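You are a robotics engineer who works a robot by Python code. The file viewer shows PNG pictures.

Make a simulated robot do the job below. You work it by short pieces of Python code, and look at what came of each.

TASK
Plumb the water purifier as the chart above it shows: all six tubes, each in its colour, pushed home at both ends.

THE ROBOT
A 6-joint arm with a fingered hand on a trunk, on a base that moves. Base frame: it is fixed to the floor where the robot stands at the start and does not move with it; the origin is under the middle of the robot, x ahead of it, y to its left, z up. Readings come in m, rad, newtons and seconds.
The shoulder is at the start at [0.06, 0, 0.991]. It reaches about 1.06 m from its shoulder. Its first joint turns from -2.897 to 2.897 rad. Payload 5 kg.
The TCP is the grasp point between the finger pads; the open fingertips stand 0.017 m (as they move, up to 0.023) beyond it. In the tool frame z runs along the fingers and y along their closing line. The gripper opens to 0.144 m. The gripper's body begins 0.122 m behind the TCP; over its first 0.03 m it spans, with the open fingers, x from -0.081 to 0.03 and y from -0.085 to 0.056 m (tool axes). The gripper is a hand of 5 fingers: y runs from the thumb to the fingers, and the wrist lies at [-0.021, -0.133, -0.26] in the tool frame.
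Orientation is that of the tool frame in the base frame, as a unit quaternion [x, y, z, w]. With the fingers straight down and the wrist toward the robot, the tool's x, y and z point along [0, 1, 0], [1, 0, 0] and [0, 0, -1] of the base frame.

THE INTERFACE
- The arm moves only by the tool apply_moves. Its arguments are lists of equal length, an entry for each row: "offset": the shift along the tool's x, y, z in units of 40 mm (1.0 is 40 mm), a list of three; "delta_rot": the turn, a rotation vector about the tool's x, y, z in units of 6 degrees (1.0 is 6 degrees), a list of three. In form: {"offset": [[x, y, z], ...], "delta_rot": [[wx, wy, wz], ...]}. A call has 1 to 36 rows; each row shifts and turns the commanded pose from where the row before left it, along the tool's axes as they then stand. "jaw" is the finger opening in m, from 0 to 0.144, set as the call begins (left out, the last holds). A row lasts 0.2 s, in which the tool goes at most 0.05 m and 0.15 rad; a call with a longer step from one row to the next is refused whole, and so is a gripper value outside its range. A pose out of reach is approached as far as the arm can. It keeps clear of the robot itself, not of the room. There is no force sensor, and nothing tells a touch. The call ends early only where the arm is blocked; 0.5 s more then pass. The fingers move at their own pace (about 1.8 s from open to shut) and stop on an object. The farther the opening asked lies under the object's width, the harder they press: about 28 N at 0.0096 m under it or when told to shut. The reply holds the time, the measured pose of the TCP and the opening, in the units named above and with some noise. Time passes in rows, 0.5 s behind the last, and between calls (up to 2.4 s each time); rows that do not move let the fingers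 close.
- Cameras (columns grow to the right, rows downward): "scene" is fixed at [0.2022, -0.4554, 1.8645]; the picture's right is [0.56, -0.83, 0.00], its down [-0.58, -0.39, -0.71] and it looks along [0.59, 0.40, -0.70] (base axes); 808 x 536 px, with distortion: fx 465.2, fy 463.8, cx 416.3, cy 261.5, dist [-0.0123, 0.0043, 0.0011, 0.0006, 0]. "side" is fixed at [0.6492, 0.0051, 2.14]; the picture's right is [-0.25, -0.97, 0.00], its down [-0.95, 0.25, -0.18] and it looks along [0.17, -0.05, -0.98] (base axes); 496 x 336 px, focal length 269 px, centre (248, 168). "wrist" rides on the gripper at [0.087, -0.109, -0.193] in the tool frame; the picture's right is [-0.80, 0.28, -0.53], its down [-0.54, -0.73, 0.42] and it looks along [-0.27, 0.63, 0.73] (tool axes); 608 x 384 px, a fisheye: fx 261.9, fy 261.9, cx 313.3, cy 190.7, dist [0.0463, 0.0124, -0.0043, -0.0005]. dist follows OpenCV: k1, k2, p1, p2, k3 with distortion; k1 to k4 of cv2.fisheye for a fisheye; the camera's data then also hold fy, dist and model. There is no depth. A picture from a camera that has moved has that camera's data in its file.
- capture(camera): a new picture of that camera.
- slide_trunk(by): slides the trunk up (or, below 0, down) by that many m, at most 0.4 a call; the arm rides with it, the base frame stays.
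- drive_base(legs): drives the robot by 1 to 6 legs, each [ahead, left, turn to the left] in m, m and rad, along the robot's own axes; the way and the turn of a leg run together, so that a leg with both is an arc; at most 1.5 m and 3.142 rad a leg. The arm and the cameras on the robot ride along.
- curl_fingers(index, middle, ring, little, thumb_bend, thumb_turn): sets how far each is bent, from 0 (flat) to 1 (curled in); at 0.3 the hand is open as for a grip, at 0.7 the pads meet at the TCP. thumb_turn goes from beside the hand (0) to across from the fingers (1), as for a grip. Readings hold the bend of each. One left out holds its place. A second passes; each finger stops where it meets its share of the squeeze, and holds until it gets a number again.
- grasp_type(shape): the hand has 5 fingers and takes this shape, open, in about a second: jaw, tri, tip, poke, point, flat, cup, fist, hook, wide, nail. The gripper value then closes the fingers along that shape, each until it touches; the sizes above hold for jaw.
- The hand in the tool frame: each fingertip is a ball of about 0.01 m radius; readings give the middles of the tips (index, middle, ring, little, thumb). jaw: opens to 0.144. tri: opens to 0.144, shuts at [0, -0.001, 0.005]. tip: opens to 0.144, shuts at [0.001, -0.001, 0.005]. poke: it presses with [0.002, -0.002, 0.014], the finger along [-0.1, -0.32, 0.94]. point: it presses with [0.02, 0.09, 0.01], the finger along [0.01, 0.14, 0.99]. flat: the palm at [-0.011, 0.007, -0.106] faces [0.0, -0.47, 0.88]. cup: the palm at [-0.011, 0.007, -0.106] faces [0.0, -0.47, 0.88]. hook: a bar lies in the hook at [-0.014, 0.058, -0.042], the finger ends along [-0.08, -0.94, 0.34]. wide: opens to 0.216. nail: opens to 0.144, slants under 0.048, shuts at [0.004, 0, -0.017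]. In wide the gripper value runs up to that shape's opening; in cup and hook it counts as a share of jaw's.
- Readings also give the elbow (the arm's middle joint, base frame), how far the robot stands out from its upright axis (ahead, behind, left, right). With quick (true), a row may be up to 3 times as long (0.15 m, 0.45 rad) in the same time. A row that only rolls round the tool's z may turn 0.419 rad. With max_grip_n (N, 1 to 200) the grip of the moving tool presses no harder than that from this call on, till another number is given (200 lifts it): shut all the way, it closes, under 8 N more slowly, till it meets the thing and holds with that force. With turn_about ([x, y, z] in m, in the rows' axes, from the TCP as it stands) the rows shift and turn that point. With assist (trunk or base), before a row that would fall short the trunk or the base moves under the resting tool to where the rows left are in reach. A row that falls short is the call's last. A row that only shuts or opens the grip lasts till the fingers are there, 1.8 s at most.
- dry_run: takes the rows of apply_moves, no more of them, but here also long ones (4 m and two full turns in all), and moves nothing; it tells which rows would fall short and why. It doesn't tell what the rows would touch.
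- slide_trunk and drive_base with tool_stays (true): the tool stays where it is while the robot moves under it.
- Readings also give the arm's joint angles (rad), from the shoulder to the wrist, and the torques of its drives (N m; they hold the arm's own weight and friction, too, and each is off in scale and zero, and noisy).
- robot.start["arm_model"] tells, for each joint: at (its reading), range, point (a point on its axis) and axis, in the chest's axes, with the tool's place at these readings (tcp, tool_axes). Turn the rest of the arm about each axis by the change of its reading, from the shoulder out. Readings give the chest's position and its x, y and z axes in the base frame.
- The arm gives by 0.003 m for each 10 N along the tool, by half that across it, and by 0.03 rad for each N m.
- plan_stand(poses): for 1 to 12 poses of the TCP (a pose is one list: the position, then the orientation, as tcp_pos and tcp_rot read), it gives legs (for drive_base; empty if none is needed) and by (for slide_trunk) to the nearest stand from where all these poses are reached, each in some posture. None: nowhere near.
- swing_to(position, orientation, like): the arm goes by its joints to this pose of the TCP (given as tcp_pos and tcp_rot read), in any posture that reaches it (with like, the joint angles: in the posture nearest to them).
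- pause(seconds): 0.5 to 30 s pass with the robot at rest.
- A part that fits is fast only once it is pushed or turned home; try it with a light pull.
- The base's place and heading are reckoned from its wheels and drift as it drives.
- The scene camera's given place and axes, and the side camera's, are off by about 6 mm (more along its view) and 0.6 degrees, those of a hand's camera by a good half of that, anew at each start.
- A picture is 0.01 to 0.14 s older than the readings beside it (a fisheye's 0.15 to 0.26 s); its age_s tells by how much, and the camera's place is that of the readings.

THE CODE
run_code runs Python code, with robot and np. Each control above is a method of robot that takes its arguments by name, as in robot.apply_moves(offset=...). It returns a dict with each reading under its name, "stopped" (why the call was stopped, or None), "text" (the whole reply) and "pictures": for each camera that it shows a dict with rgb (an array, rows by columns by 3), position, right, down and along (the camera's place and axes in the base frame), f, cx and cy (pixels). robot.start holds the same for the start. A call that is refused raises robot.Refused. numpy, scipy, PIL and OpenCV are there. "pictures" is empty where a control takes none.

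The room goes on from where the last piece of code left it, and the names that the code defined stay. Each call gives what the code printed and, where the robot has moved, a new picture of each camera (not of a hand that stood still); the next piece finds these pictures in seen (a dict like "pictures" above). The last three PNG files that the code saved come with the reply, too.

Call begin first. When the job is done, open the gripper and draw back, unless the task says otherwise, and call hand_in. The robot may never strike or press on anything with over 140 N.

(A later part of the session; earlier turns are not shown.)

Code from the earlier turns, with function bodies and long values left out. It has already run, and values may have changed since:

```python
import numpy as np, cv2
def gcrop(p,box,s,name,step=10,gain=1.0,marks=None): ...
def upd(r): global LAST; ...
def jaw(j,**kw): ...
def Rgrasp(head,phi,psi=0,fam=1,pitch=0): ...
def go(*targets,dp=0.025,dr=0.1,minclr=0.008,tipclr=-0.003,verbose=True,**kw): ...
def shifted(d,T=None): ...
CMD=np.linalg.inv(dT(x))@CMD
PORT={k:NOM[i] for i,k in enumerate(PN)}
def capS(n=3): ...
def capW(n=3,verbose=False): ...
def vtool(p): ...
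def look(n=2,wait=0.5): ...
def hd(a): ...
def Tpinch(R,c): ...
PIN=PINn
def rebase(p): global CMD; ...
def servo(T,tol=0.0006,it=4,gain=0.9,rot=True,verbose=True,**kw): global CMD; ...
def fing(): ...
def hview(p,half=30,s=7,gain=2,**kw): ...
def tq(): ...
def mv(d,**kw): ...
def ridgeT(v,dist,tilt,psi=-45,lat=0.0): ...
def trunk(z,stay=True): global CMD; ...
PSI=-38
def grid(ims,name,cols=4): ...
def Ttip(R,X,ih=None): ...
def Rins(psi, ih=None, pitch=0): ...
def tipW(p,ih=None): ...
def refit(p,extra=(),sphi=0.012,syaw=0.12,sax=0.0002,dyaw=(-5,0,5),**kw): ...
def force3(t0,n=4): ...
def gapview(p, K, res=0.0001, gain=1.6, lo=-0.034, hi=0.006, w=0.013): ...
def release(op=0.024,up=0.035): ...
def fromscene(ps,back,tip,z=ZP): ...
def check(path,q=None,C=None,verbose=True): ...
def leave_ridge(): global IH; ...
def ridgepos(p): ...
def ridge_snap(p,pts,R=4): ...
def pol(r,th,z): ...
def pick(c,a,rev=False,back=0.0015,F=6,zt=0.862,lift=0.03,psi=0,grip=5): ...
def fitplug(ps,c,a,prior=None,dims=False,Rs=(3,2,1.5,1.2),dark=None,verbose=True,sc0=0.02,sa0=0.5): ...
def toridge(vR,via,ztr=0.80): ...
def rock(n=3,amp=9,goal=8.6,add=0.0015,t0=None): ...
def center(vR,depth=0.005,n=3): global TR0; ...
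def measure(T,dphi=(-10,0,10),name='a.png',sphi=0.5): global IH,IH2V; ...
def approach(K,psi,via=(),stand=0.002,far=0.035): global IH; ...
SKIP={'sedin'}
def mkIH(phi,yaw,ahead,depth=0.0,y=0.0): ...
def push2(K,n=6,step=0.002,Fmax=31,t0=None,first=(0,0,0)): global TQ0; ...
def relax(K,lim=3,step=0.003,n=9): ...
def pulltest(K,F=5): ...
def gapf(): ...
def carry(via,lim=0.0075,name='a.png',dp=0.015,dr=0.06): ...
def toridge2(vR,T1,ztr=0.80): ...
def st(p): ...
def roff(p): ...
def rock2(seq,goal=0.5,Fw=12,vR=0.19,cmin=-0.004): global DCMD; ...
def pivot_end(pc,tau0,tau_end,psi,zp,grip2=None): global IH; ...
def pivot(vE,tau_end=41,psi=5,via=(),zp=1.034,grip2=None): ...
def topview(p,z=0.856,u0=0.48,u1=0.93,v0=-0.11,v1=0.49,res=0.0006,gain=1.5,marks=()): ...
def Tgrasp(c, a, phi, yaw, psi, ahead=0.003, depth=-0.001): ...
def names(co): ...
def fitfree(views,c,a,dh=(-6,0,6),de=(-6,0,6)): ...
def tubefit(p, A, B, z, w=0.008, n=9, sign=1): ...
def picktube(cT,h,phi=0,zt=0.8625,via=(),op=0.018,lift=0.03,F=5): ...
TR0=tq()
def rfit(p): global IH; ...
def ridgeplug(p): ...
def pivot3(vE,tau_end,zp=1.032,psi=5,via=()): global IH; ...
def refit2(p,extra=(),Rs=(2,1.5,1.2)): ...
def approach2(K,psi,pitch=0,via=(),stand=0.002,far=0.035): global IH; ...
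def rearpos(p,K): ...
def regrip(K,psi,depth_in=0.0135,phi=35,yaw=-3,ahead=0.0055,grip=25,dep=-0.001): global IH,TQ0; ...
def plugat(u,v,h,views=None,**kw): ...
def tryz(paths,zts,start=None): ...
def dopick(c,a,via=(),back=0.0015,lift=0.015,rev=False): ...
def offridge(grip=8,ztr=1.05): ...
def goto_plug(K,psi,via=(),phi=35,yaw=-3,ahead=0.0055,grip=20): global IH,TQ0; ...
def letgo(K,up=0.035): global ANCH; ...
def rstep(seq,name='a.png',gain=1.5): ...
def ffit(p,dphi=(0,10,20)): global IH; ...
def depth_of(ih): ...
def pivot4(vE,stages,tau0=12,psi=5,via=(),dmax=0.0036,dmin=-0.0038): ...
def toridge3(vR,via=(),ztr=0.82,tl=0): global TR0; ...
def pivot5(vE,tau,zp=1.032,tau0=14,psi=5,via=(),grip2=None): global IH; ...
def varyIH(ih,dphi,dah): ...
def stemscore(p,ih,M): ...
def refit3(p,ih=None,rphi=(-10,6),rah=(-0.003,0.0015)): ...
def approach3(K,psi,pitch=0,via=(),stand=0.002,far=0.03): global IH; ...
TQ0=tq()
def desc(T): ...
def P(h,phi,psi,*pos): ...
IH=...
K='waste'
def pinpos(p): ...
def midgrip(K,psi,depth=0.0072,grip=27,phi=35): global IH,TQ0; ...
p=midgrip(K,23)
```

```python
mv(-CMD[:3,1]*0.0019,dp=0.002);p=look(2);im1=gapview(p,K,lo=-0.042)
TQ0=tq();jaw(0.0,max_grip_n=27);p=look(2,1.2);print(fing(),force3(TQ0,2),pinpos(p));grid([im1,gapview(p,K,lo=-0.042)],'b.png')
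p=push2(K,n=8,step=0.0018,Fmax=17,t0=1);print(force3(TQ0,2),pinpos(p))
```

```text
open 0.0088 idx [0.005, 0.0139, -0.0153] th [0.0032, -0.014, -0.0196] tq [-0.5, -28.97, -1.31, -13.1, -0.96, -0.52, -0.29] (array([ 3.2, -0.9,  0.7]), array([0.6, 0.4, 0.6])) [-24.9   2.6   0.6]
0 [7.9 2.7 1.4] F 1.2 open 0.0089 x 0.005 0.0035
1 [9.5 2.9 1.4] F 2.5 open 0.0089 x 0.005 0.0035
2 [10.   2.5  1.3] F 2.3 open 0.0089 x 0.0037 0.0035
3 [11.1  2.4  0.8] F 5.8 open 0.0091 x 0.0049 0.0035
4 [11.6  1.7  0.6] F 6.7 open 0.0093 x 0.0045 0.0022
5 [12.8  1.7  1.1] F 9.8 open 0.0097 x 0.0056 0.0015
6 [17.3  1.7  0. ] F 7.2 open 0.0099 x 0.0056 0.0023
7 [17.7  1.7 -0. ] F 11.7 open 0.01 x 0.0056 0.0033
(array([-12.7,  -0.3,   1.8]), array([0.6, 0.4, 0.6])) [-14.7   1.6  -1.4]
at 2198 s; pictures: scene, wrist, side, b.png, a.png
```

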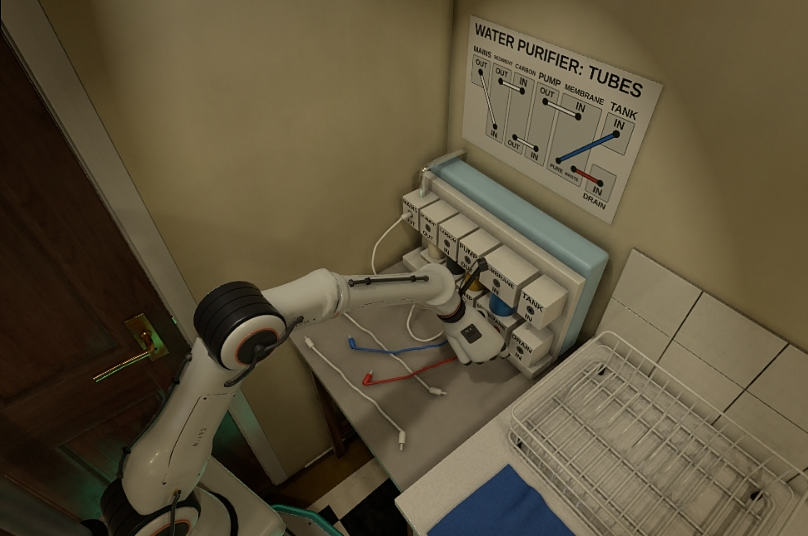

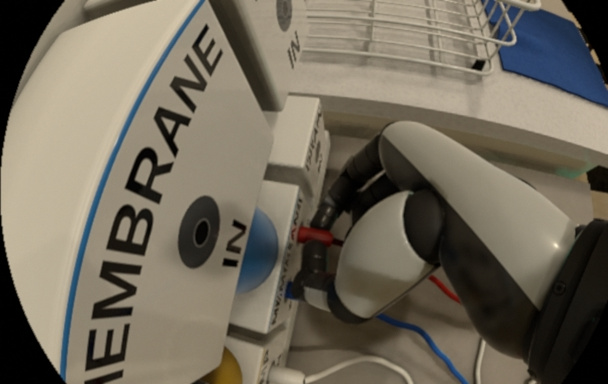

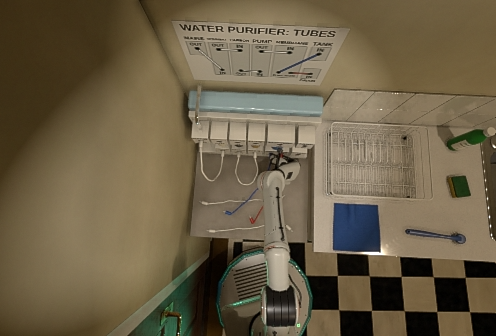

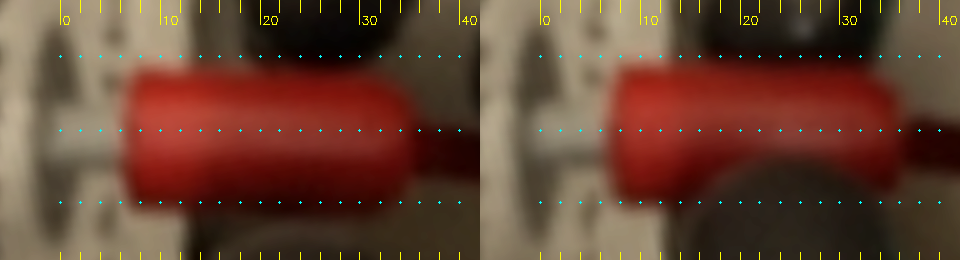

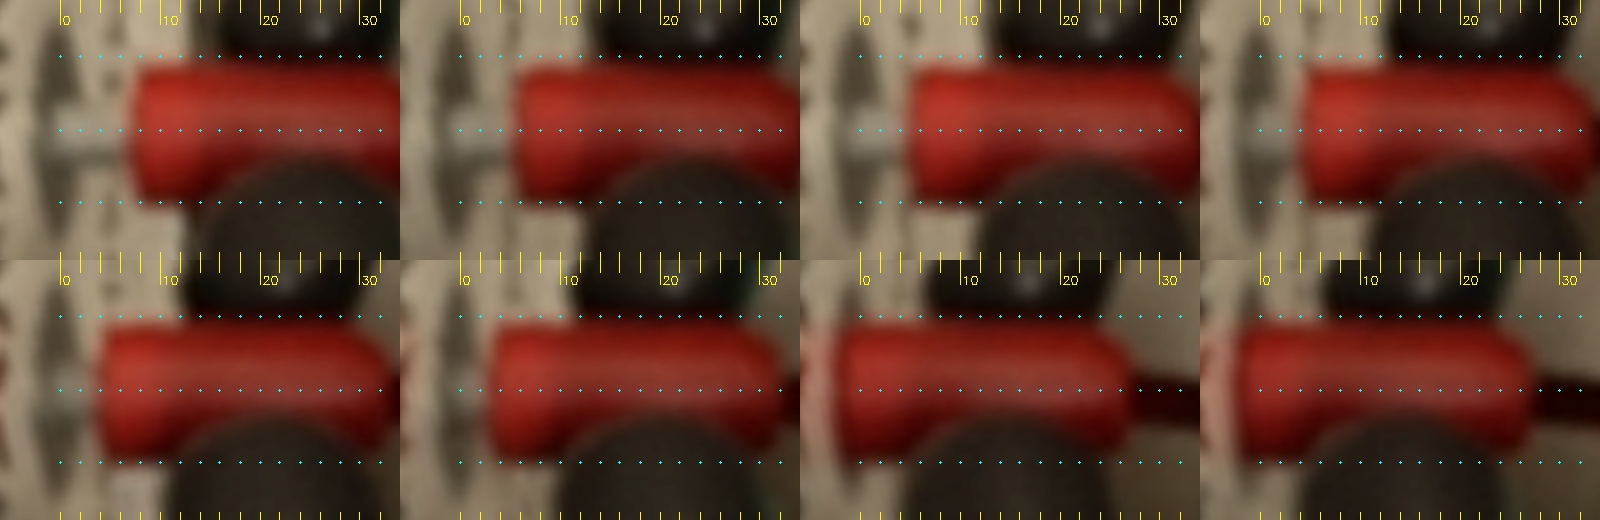

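```python
SKIP.add(K)
p=push2(K,n=3,step=0.0015,Fmax=17,t0=1);print(force3(TQ0,2))
p,ims=letgo(K);grid(ims,'b.png')
T1=shifted([-0.05,0,0.04]);T2=P(0,25,10,0.80,0.22,1.16)
go(T1,T2,dp=0.02,dr=0.08,verbose=False);p=look(2);rebase(p);ps=capS(6)
grid([topview(ps)],'c.png')
```

```text
0 [17.5  1.7  0.7] F 15.5 open 0.0104 x 0.0056 0.0033
1 [18.6  1.1  0.9] F 16.2 open 0.0099 x 0.0056 0.001
2 [19.1  1.1  0.9] F 18.4 open 0.01 x 0.0055 0.001
(array([-19.7,  -1. ,   2.5]), array([0.6, 0.4, 0.6]))
11.8 4.7
at 2213 s; pictures: scene, wrist, side, a.png, b.png, c.png
```

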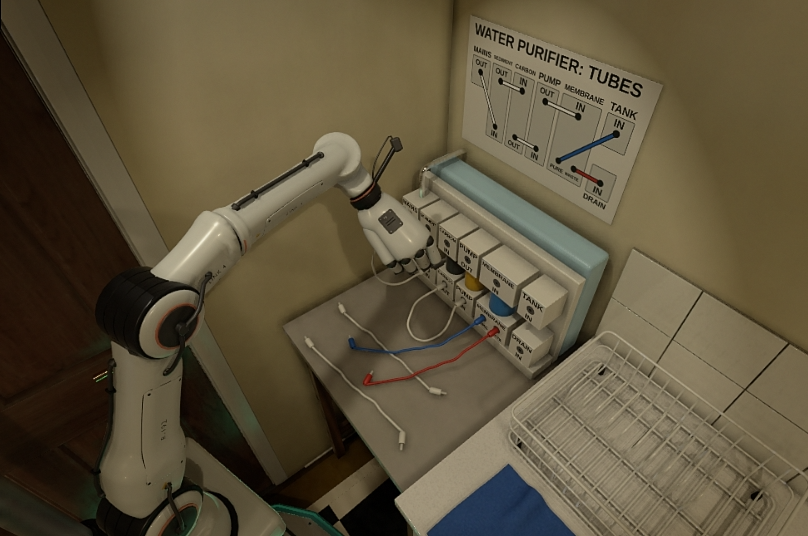

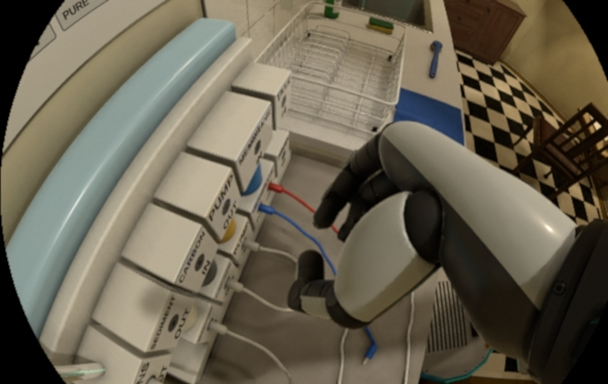

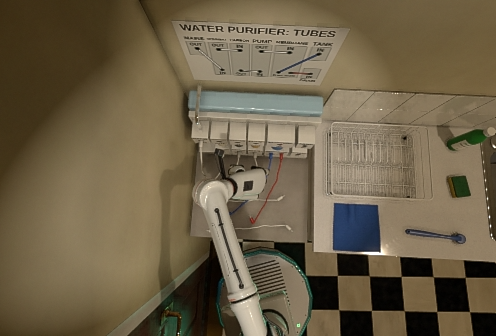

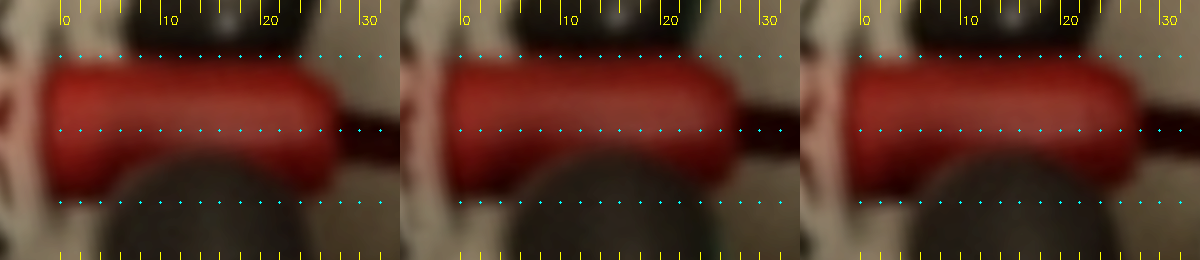

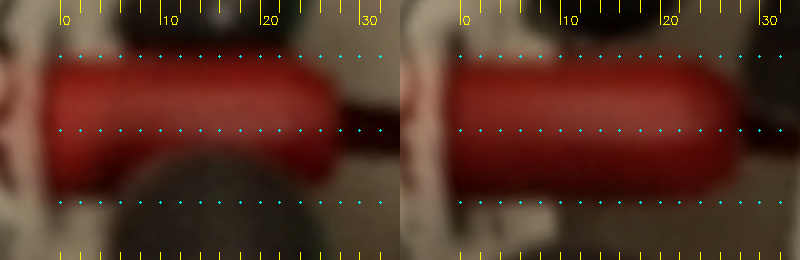

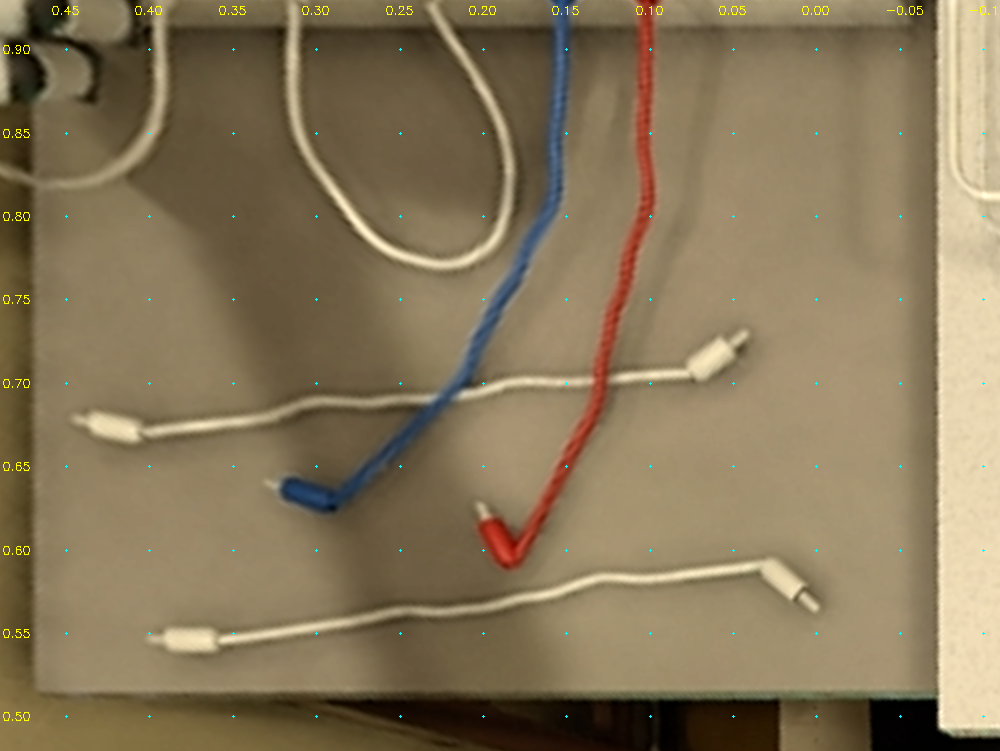

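```python
m,e=tubefit(ps,[0.615,0.171],[0.655,0.148],0.8533,w=0.007,sign=-1);cT=m+e*((0.636-m[0])/e[0]);print(cT,hd(e))
h=hd(e);trunk(1.03)
go(P(-15,10,0,0.70,0.18,1.05),P(h,0,0,cT[0],cT[1],0.905),dp=0.025,dr=0.08,verbose=False,jaw=0.016,max_grip_n=10);p=look(3);rebase(p);print(p['nports'])
grid([topview(p,z=0.8533,u0=0.55,u1=0.74,v0=0.07,v1=0.27,res=0.0003,marks=[cT])],'a.png')
```

```text
[0.636      0.15887669 0.8533    ] -25.146872474624015
trunk 1.0326 [0.802 0.223 1.141] [-0.093, 0.351, 0.0, 1.227, -1.131, 1.728, 1.672]
0
at 2218 s; pictures: scene, wrist, side, a.png
```

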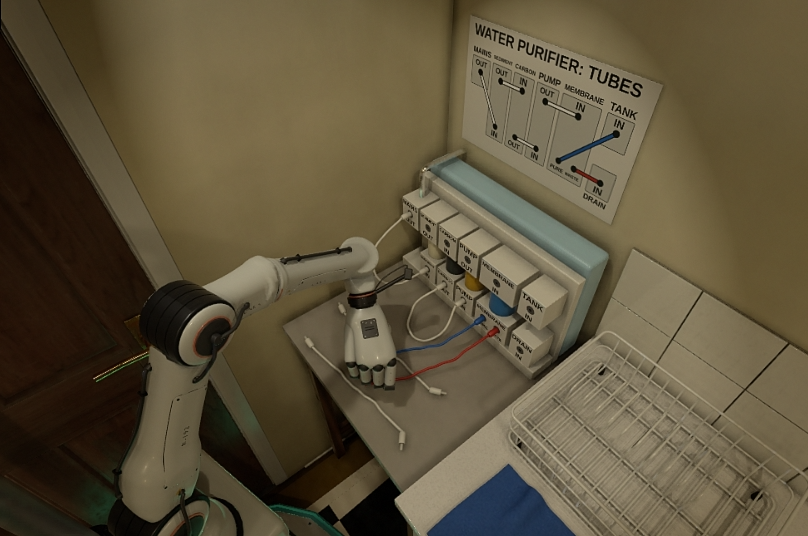

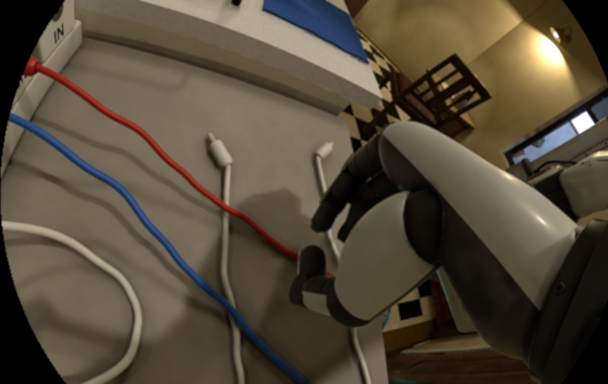

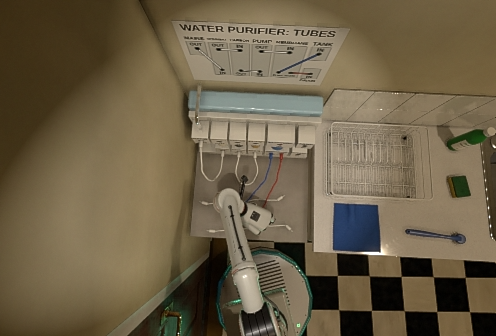

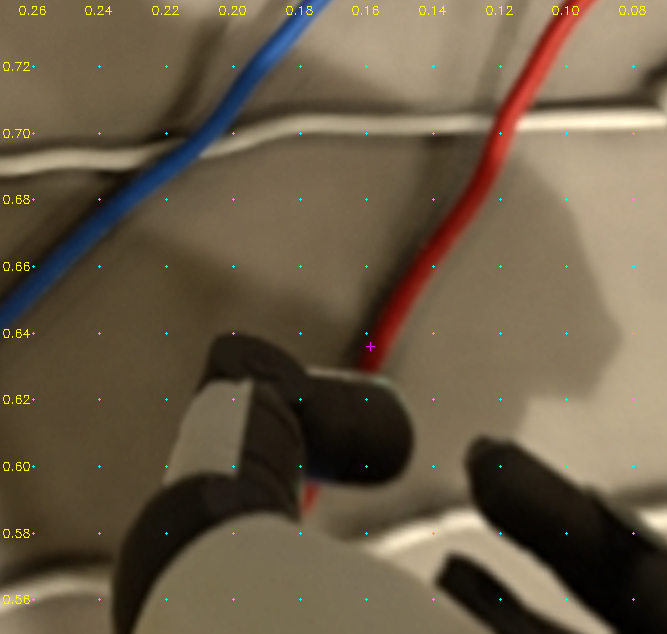

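```python
p=picktube(np.array([0.636,0.157]),-25,zt=0.862,op=0.017,lift=0.03)
go(P(-42,0,0,0.655,0.210,0.907),dp=0.008,dr=0.04,verbose=False);p=look(2,1.0);rebase(p);ps=capS(4)
grid([topview(ps,u0=0.52,u1=0.80,v0=0.05,v1=0.36,res=0.0005)],'b.png')
```

```text
servo 2 left mm [0.3 0.5 0.7] deg [ 0.29 -0.03 -0.08] ports 0
down 4 F 6.4 seen [ 0.1 -1.8 -0.3]
shut open 0.0001 idx [0.0061, 0.0084, -0.0166] th [0.003, -0.0108, -0.0184] tq [-1.01, -23.85, -0.91, -10.1, -0.7, 0.57, -0.07]
held? open 0.0001 idx [0.0061, 0.0084, -0.0166] th [0.0029, -0.0111, -0.0173] tq [-0.18, -25.26, -0.57, -11.39, -1.45, 0.66, 0.07]
at 2239 s; pictures: scene, wrist, side, a.png, b.png
```

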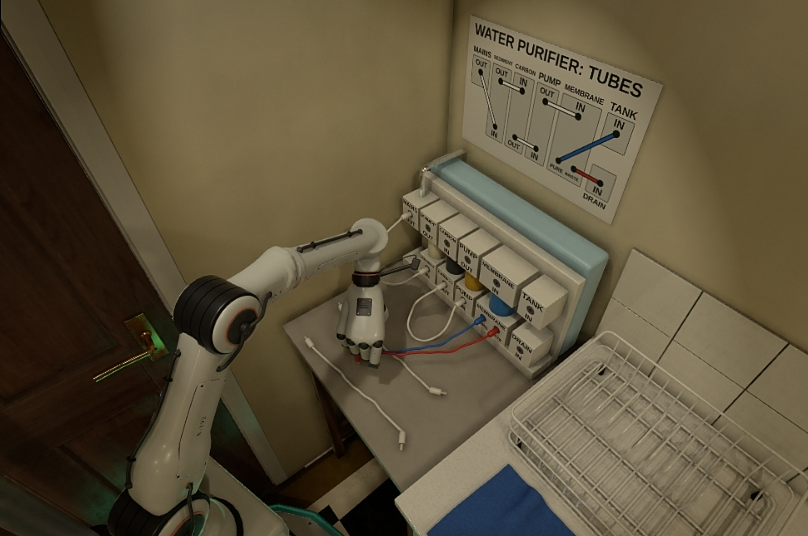

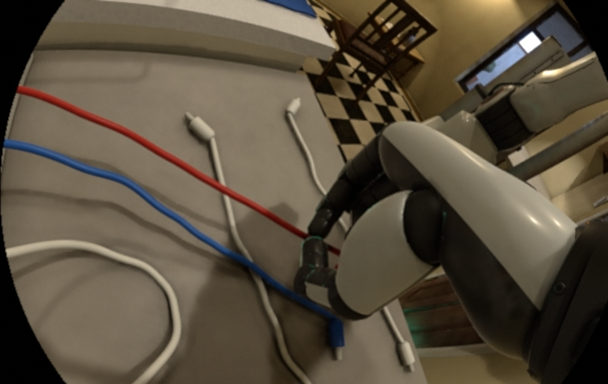

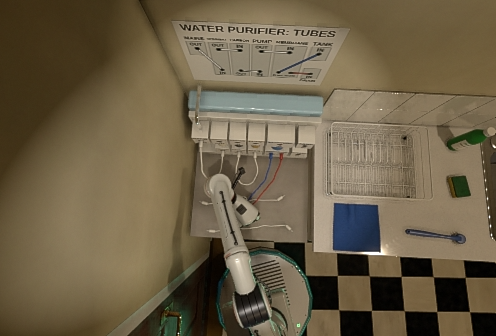

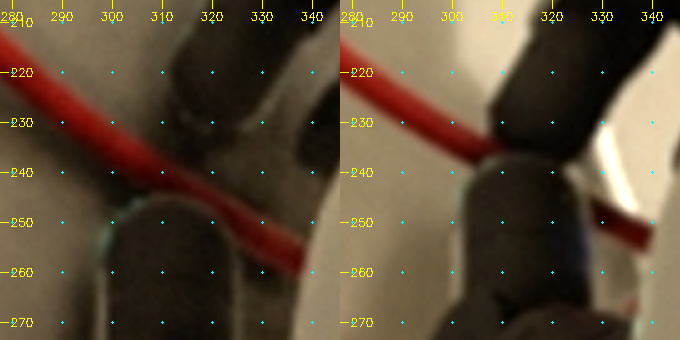

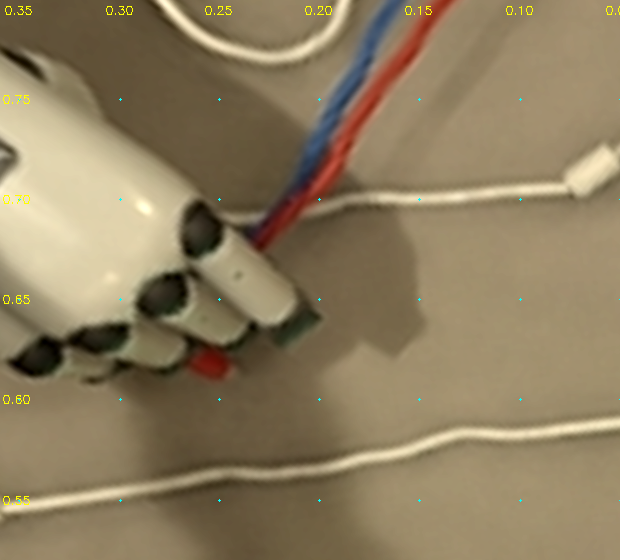

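```python
go(P(-42,0,0,0.656,0.208,0.897),P(-42,0,0,0.662,0.193,0.882),P(-42,0,0,0.669,0.177,0.868),dp=0.004,verbose=False,minclr=0.003)
jaw(0.016,max_grip_n=10);upd(robot.pause(seconds=1.0));mv([0,0,0.012],dp=0.004);mv([0,0.0,0.03],dp=0.012,jaw=0.027)
go(P(0,0,0,0.69,0.20,1.0),P(30,10,0,0.72,0.27,1.10),verbose=False);p=look(2);rebase(p);ps=capS(6)
grid([topview(ps)],'a.png')
```

```text
at 2251 s; pictures: scene, wrist, side, a.png
```

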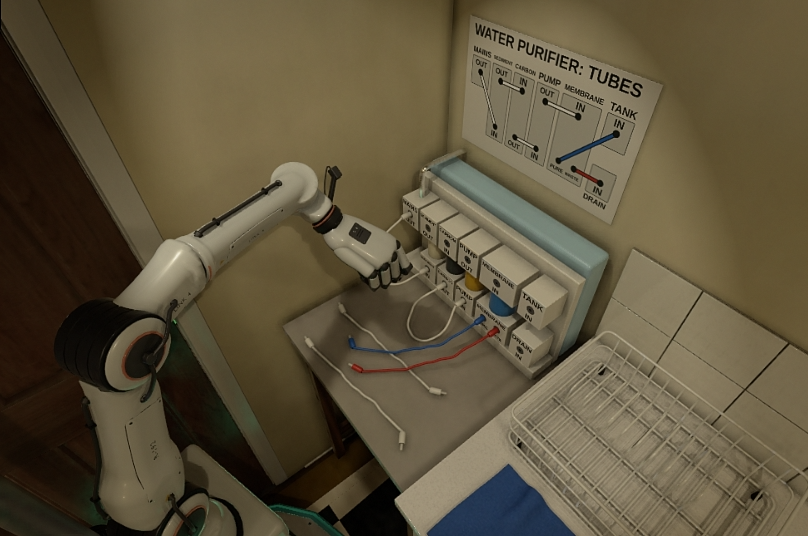

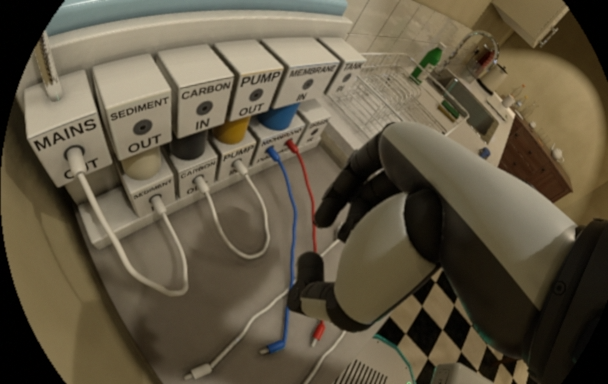

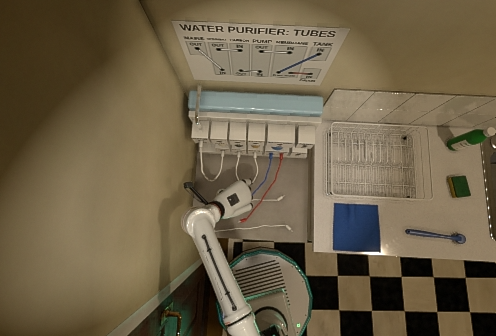

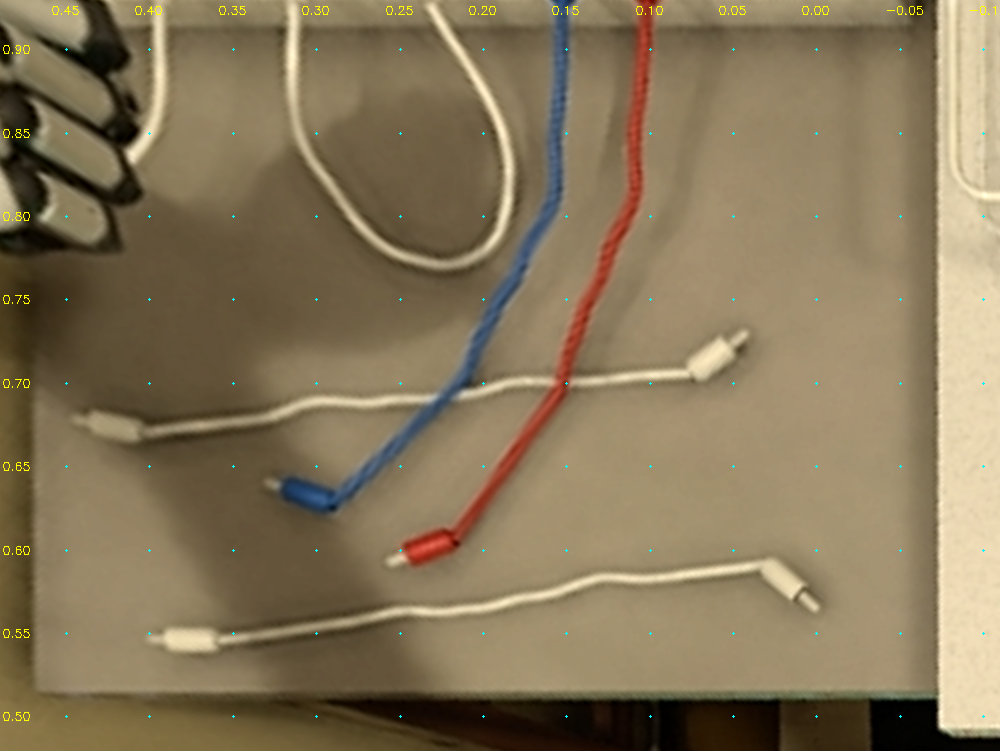

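```python
c,a=plugat(0.601,0.232,110,views=[ps,p])
pre=[P(70,5,0,0.65,0.24,1.02)]
Tg=Tpinch(Rgrasp(hd(a),0),[c[0],c[1],0.862])
via=[P(108,10,0,0.63,0.21,0.93),P(100,18,-10,0.68,0.17,1.02),P(95,18,-20,0.76,0.13,1.11)]
via2=[P(90,14,-30,0.83,0.105,1.16)]
tryz(pre+[shifted([0,0,0.05],Tg),Tg]+via,(0.82,0.88,0.94,1.0))
tryz(pre+[shifted([0,0,0.05],Tg),Tg]+via+via2+[ridgeT(0.105,0.05,8,PSI),ridgeT(0.105,0.018,0,PSI),ridgeT(0.105,0.010,0,PSI),ridgeT(0.11,0.010,18,PSI)],(0.82,0.86))
```

```text
fit c [602.4 230.8 857.7] head 112.5 elev 0.0 score 93.2
0.82 slide err 0.0000 {'err': 0.0, 'margin': 0.46, 'maxdq': 0.1, 'minq6': 0.8, 'q': array([ 0.49, -0.04,  1.46,  0.37,  1.02, -0.69]), 'tips': (0.0017, 'itip', 'table', 28), 'body': (0.0087, 'iDIP', 'table', 28)}
0.88 slide err 0.0000 {'err': 0.0, 'margin': 0.34, 'maxdq': 0.11, 'minq6': 0.62, 'q': array([ 0.49, -0.07,  1.64,  0.51,  0.88, -0.78]), 'tips': (0.0017, 'itip', 'table', 28), 'body': (0.0087, 'iDIP', 'table', 28)}
0.94 slide err 0.0000 {'err': 0.0, 'margin': 0.25, 'maxdq': 0.13, 'minq6': 0.44, 'q': array([ 0.49, -0.07,  1.79,  0.66,  0.76, -0.91]), 'tips': (0.0017, 'itip', 'table', 28), 'body': (0.0087, 'iDIP', 'table', 28)}
1.0 slide err 0.0000 {'err': 0.0, 'margin': 0.19, 'maxdq': 0.17, 'minq6': 0.26, 'q': array([ 0.49, -0.05,  1.91,  0.86,  0.66, -1.09]), 'tips': (0.0017, 'itip', 'table', 28), 'body': (0.0087, 'iDIP', 'table', 28)}
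0.82 slide err 0.0000 {'err': 0.0, 'margin': 0.46, 'maxdq': 0.19, 'minq6': 0.39, 'q': array([ 0.46,  0.22,  1.3 ,  0.82,  0.57, -0.89]), 'tips': (0.0017, 'itip', 'table', 28), 'body': (0.0087, 'iDIP', 'table', 28)}
0.86 slide err 0.0000 {'err': 0.0, 'margin': 0.38, 'maxdq': 0.26, 'minq6': 0.27, 'q': array([ 0.46,  0.21,  1.41,  1.  ,  0.52, -1.07]), 'tips': (0.0017, 'itip', 'table', 28), 'body': (0.0087, 'iDIP', 'table', 28)}
at 2251 s; pictures: none, as the robot has not moved
```

```python
trunk(0.92);p,c,a=dopick(c,a,via=pre,back=0.002,lift=0.012);print('gap %.1f'%gapf());ANCH=PORT['waste']-[0.027,0,0]
```

```text
trunk 0.9214 [0.719 0.27  1.085] [-0.22, 0.206, 0.0, 1.269, -1.227, 1.826, 1.049]
at [0.6037 0.2279 0.8924] err mm/deg [-1.3  2.  -2.6] [-0.05 -0.1   0.44] open 0.0238
fit c [602.9 229.8 857.8] head 109.4 elev 0.0 score 35.5
ports 5 diff [ 0.5 -0.9  0.1]
servo 2 left mm [-0.3 -0.1  0.1] deg [-0.03 -0.04 -0.65] ports 4
down 5 F 6.5 seen [ 0.5 -0.5 -0.4]
shut open 0.0094 idx [0.0053, 0.0122, -0.0158] th [0.0034, -0.0175, -0.017] tq [-0.12, -11.32, -0.77, -12.61, 0.41, -1.2, 0.0]
held? open 0.0086 idx [0.0053, 0.0122, -0.0158] th [0.0024, -0.0168, -0.018] tq [-0.26, -13.82, -1.14, -16.52, 0.53, -1.89, 0.03]
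gap 9.0
at 2274 s; pictures: scene, wrist, side, b.png, a.png
```

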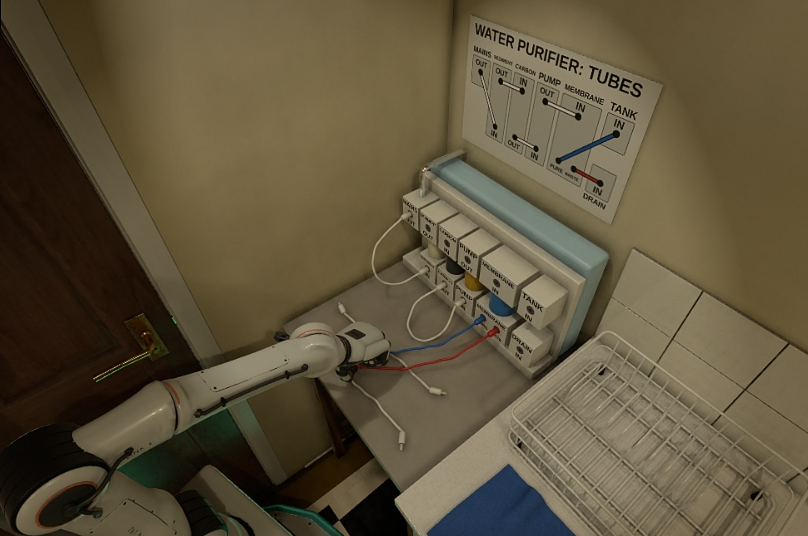

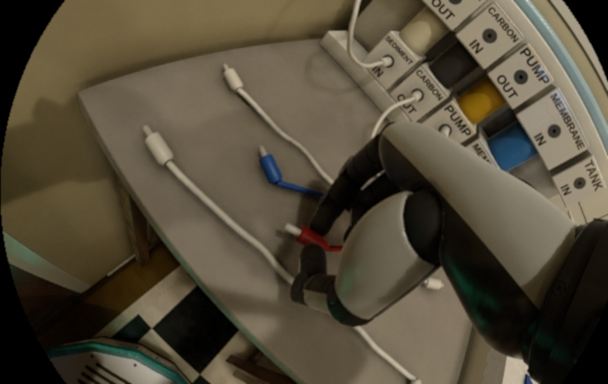

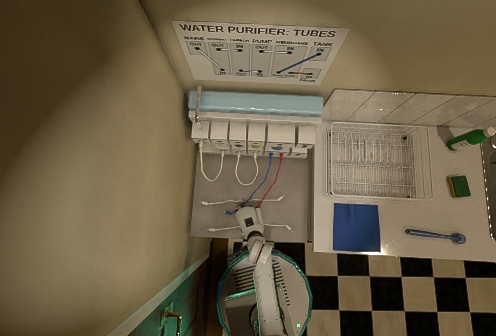

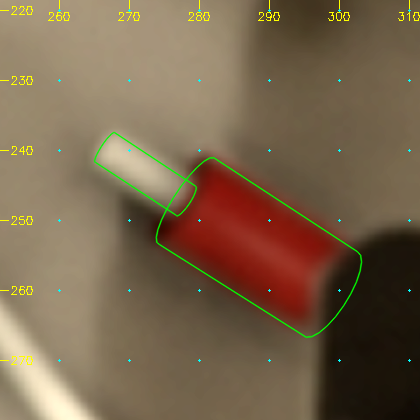

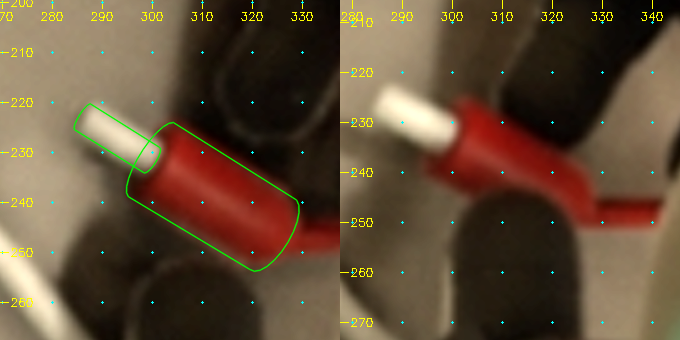

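```python
ok=carry(via,lim=0.007,dp=0.012,dr=0.05);print(ok)
```

```text
open 0.0086 gap 9.0 [0.631 0.21  0.913]
open 0.0086 gap 9.0 [0.683 0.173 1.003]
open 0.0086 gap 9.0 [0.766 0.132 1.094]
True
at 2281 s; pictures: scene, wrist, side, a.png
```

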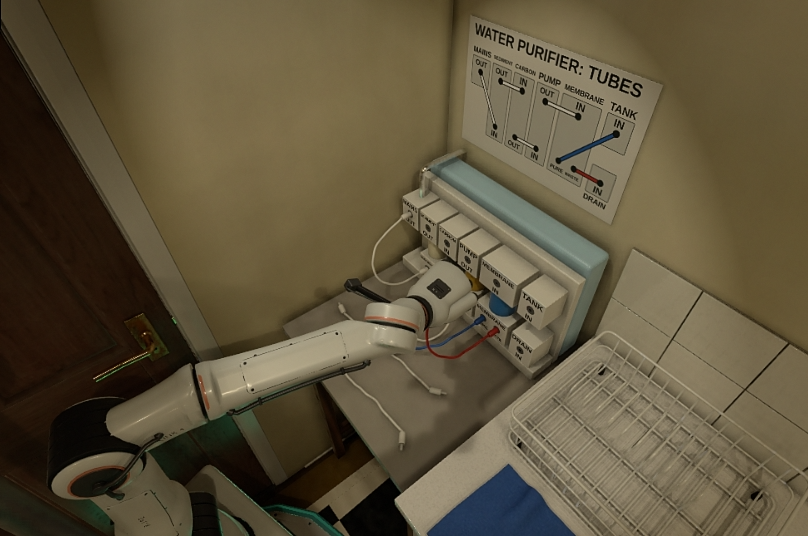

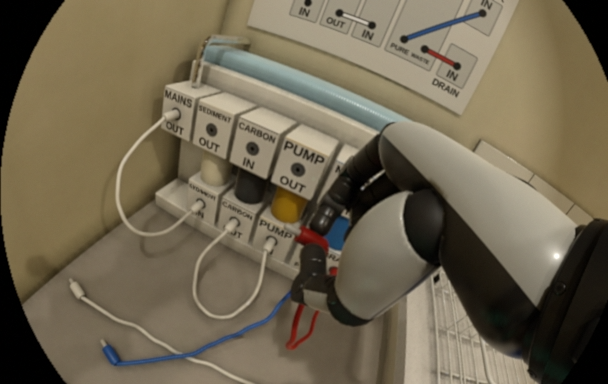

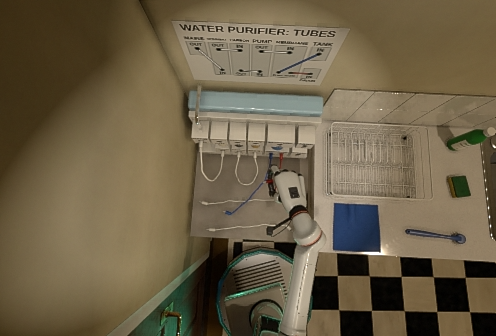

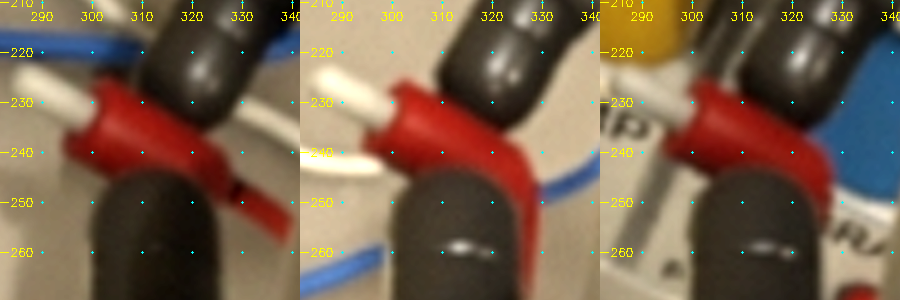

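```python
p=toridge3(0.105,via2,ztr=0.81,tl=0)
IH=mkIH(0,0,0.003,0.005);grid([rfit(p),hview(p,30,5,gain=1.5)],'b.png');print(ridgepos(p))
p=rstep([(0,13,0.105),(0,10,0.105),(0,8,0.105)]);print(force3(TR0,2))
```

```text
trunk 0.8075 [0.766 0.132 1.094] [0.497, -0.023, 0.0, 1.414, 0.36, 1.051, -0.688]
servo 1 left mm [0.4 0.9 0.3] deg [-0.22 -0.11 -0.1 ] ports 3
open 0.0056 idx [0.0044, 0.011, -0.015] th [0.0027, -0.0159, -0.0187] tq [-0.63, -25.4, -1.01, -18.2, 0.25, -3.1, 0.03] 6.9
in hand c [  7.4  -1.6 -16. ] phi 13.2 yaw -1.2 depth 0.1 ahead 4.0 score 25.2
(18.1, -0.4)
tilt 0 cmd 13.0: d 14.6 lat 0.1 v 104.7 open 6.3 gap 7.9 | in hand c [ 5.6 -1.4 -9. ] phi 6.2 yaw -0.3 depth 7.7 ahead 2.9 score 25.9
tilt 0 cmd 10.0: d 13.9 lat -0.3 v 104.5 open 7.3 gap 8.5 | in hand c [ 5.5 -1.5 -9. ] phi 3.7 yaw -0.5 depth 7.9 ahead 2.5 score 28.2
tilt 0 cmd 8.0: d 13.6 lat -0.1 v 104.5 open 7.3 gap 8.5 | in hand c [ 5.5 -1.5 -9.4] phi 5.7 yaw -0.4 depth 7.4 ahead 2.8 score 29.1
(array([-7.1,  0.8,  5. ]), array([0.7, 0.4, 0.3]))
at 2295 s; pictures: scene, wrist, side, b.png, a.png
```

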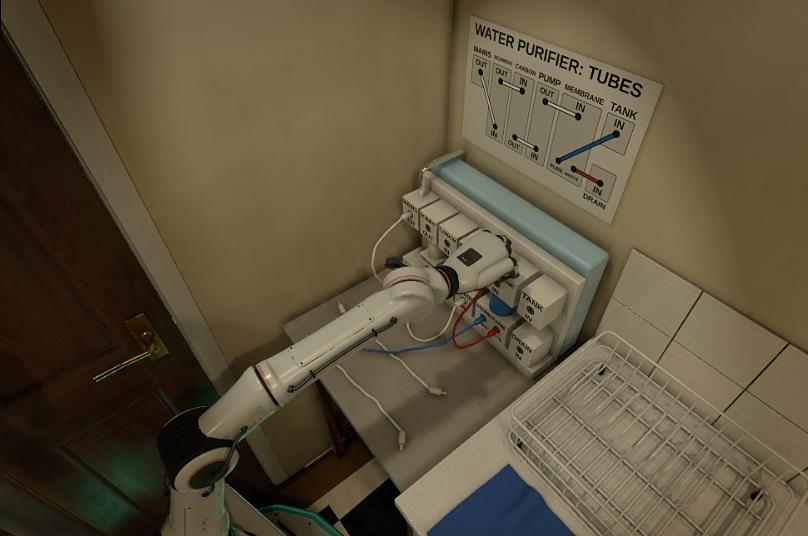

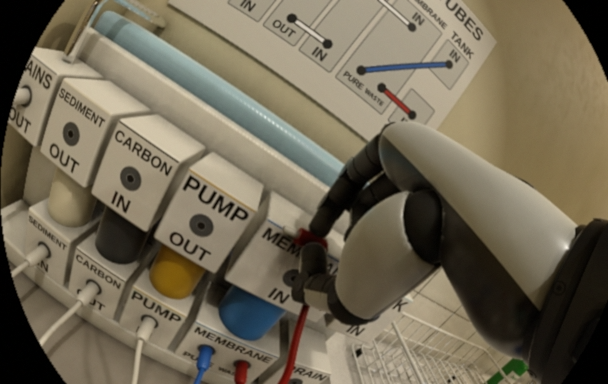

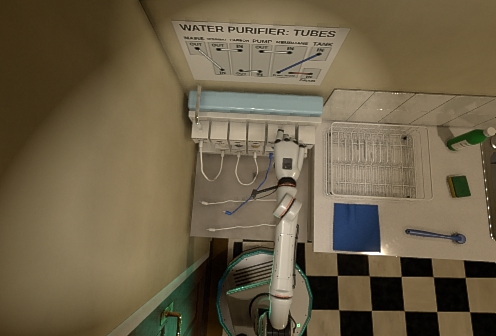

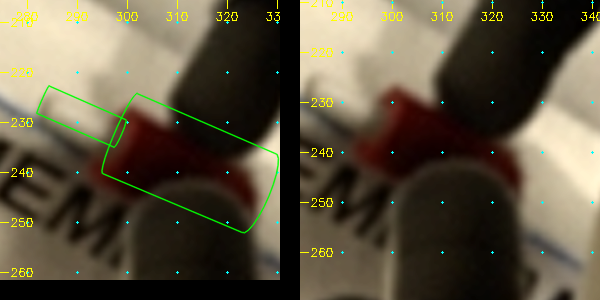

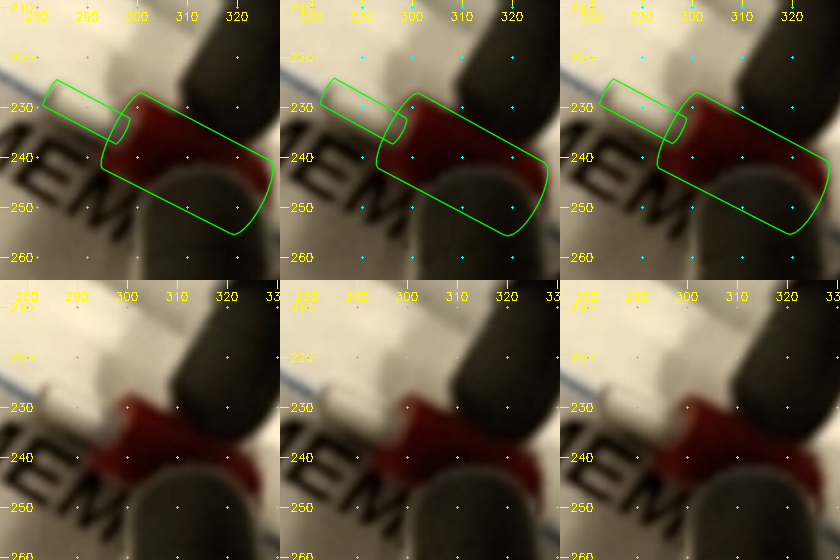

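```python
IH=mkIH(5,0,0.003,0.006)
p=rstep([(7,8,0.106),(13,7.5,0.108),(7,7.2,0.106)]);print(force3(TR0,2))
```

```text
tilt 7 cmd 8.0: d 13.6 lat 0.7 v 104.2 open 7.7 gap 7.5 | in hand c [  5.8  -2.4 -10.7] phi 9.0 yaw -0.5 depth 5.8 ahead 3.3 score 32.0
tilt 13 cmd 7.5: d 12.7 lat 0.9 v 106.1 open 7.7 gap 7.5 | in hand c [  5.2  -2.2 -10.2] phi 12.4 yaw -1.9 depth 6.3 ahead 3.2 score 34.4
tilt 7 cmd 7.2: d 13.3 lat 0.0 v 105.4 open 7.7 gap 7.5 | in hand c [  5.3  -2.1 -10.7] phi -1.6 yaw -5.7 depth 6.3 ahead 1.8 score 29.2
(array([-4.9,  1.2,  5.4]), array([0.7, 0.3, 0.3]))
at 2300 s; pictures: scene, wrist, side, a.png
```

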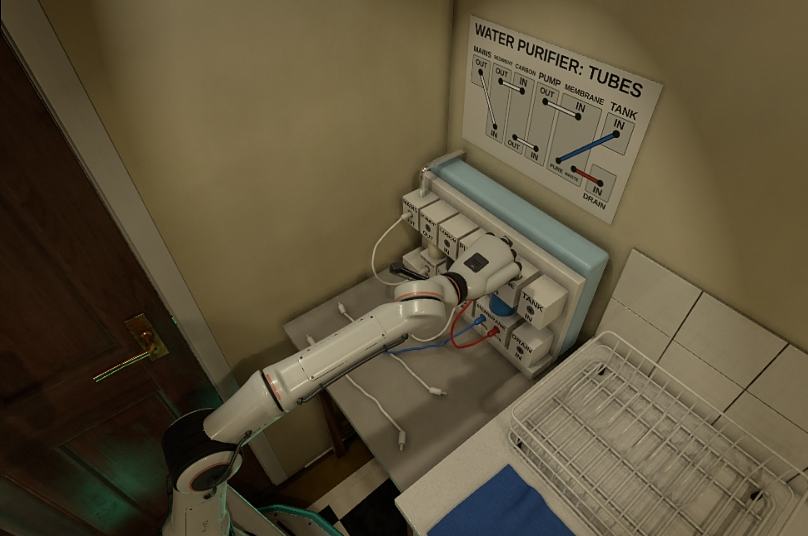

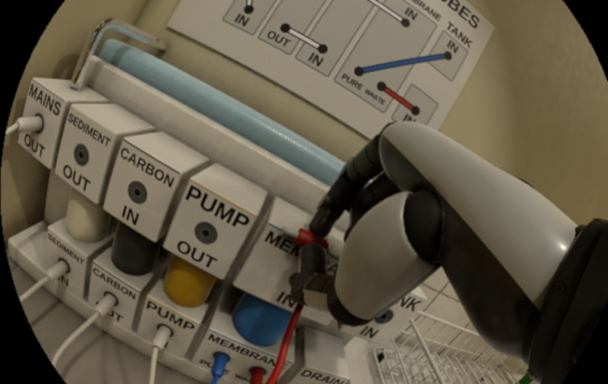

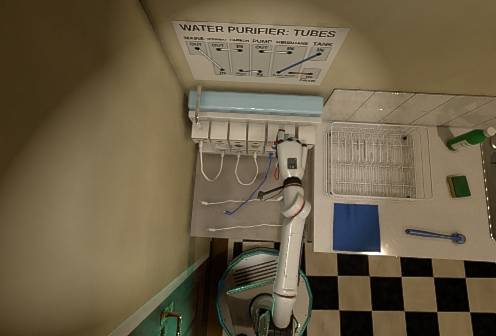

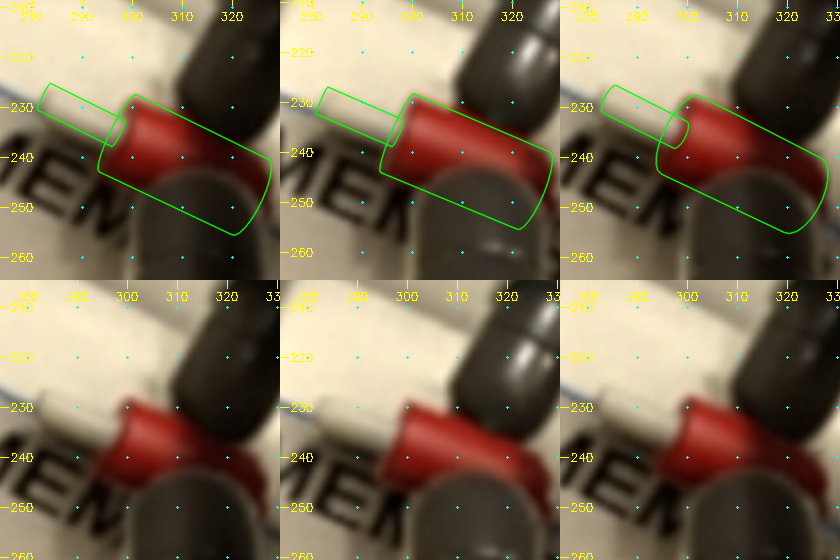

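```python
jaw(0.0,max_grip_n=2.5);upd(robot.pause(seconds=0.7))
IH=mkIH(8,0,0.003,0.005)
p=rstep([(7,7.2,0.106),(13,7.0,0.1075)]);print(force3(TR0,2))
```

```text
tilt 7 cmd 7.2: d 13.5 lat 0.1 v 105.3 open 7.3 gap 8.6 | in hand c [ 5.  -1.7 -9.7] phi 0.6 yaw -4.9 depth 7.3 ahead 1.6 score 29.1
tilt 13 cmd 7.0: d 12.4 lat 0.4 v 105.4 open 7.2 gap 8.6 | in hand c [  5.5  -1.9 -10.1] phi 11.3 yaw -1.6 depth 6.4 ahead 3.3 score 30.6
(array([-2.8, -2.6,  5.8]), array([0.8, 0.3, 0.3]))
at 2305 s; pictures: scene, wrist, side, a.png
```

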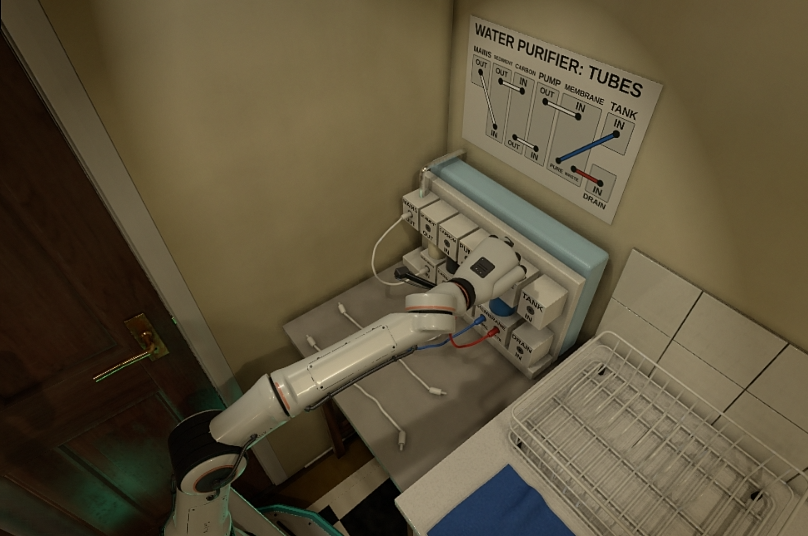

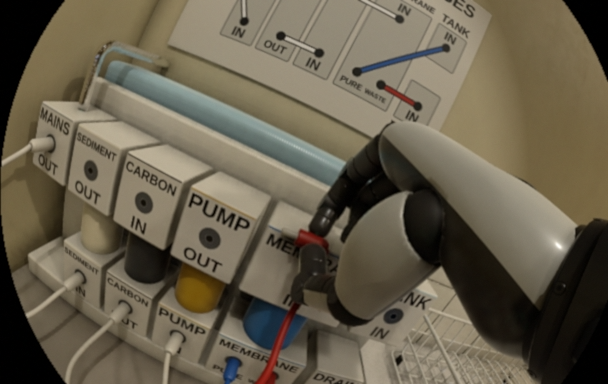

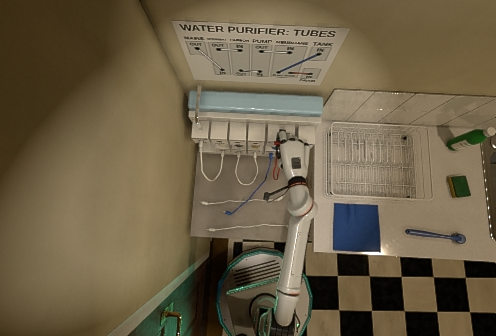

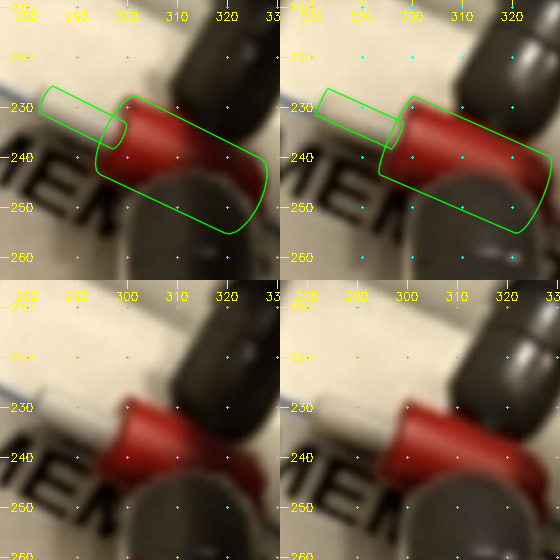

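```python
jaw(0.0105,max_grip_n=5);p=look(1,0.5);print(ridgepos(p),fing(),'%.1f'%gapf());im1=gcrop(p,(275,205,335,265),5,None,gain=1.5)
jaw(0.0,max_grip_n=5);p=look(3,1.0);print(ridgepos(p),fing(),'%.1f'%gapf(),force3(TR0,2));IH=mkIH(12,0,0.003,0.003)
grid([im1,gcrop(p,(275,205,335,265),5,None,gain=1.5),rfit(p)],'a.png')
```

```text
(6.0, 0.5) open 0.0110 idx [0.0049, 0.0167, -0.0164] th [0.0029, -0.0161, -0.0179] tq [-0.05, -26.84, -1.32, -17.99, 1.35, -2.09, -0.02] 12.8
(7.6, 0.7) open 0.0047 idx [0.0051, 0.0115, -0.017] th [0.0036, -0.012, -0.0186] tq [-0.57, -22.97, -1.0, -15.98, 0.8, -1.53, -0.05] 3.5 (array([ 3.7, -2.1,  3.2]), array([0.8, 0.3, 0.3]))
in hand c [ 1.7  1.  -6.9] phi 2.0 yaw 0.0 depth 10.1 ahead -1.4 score 16.0
at 2310 s; pictures: scene, wrist, side, a.png
```

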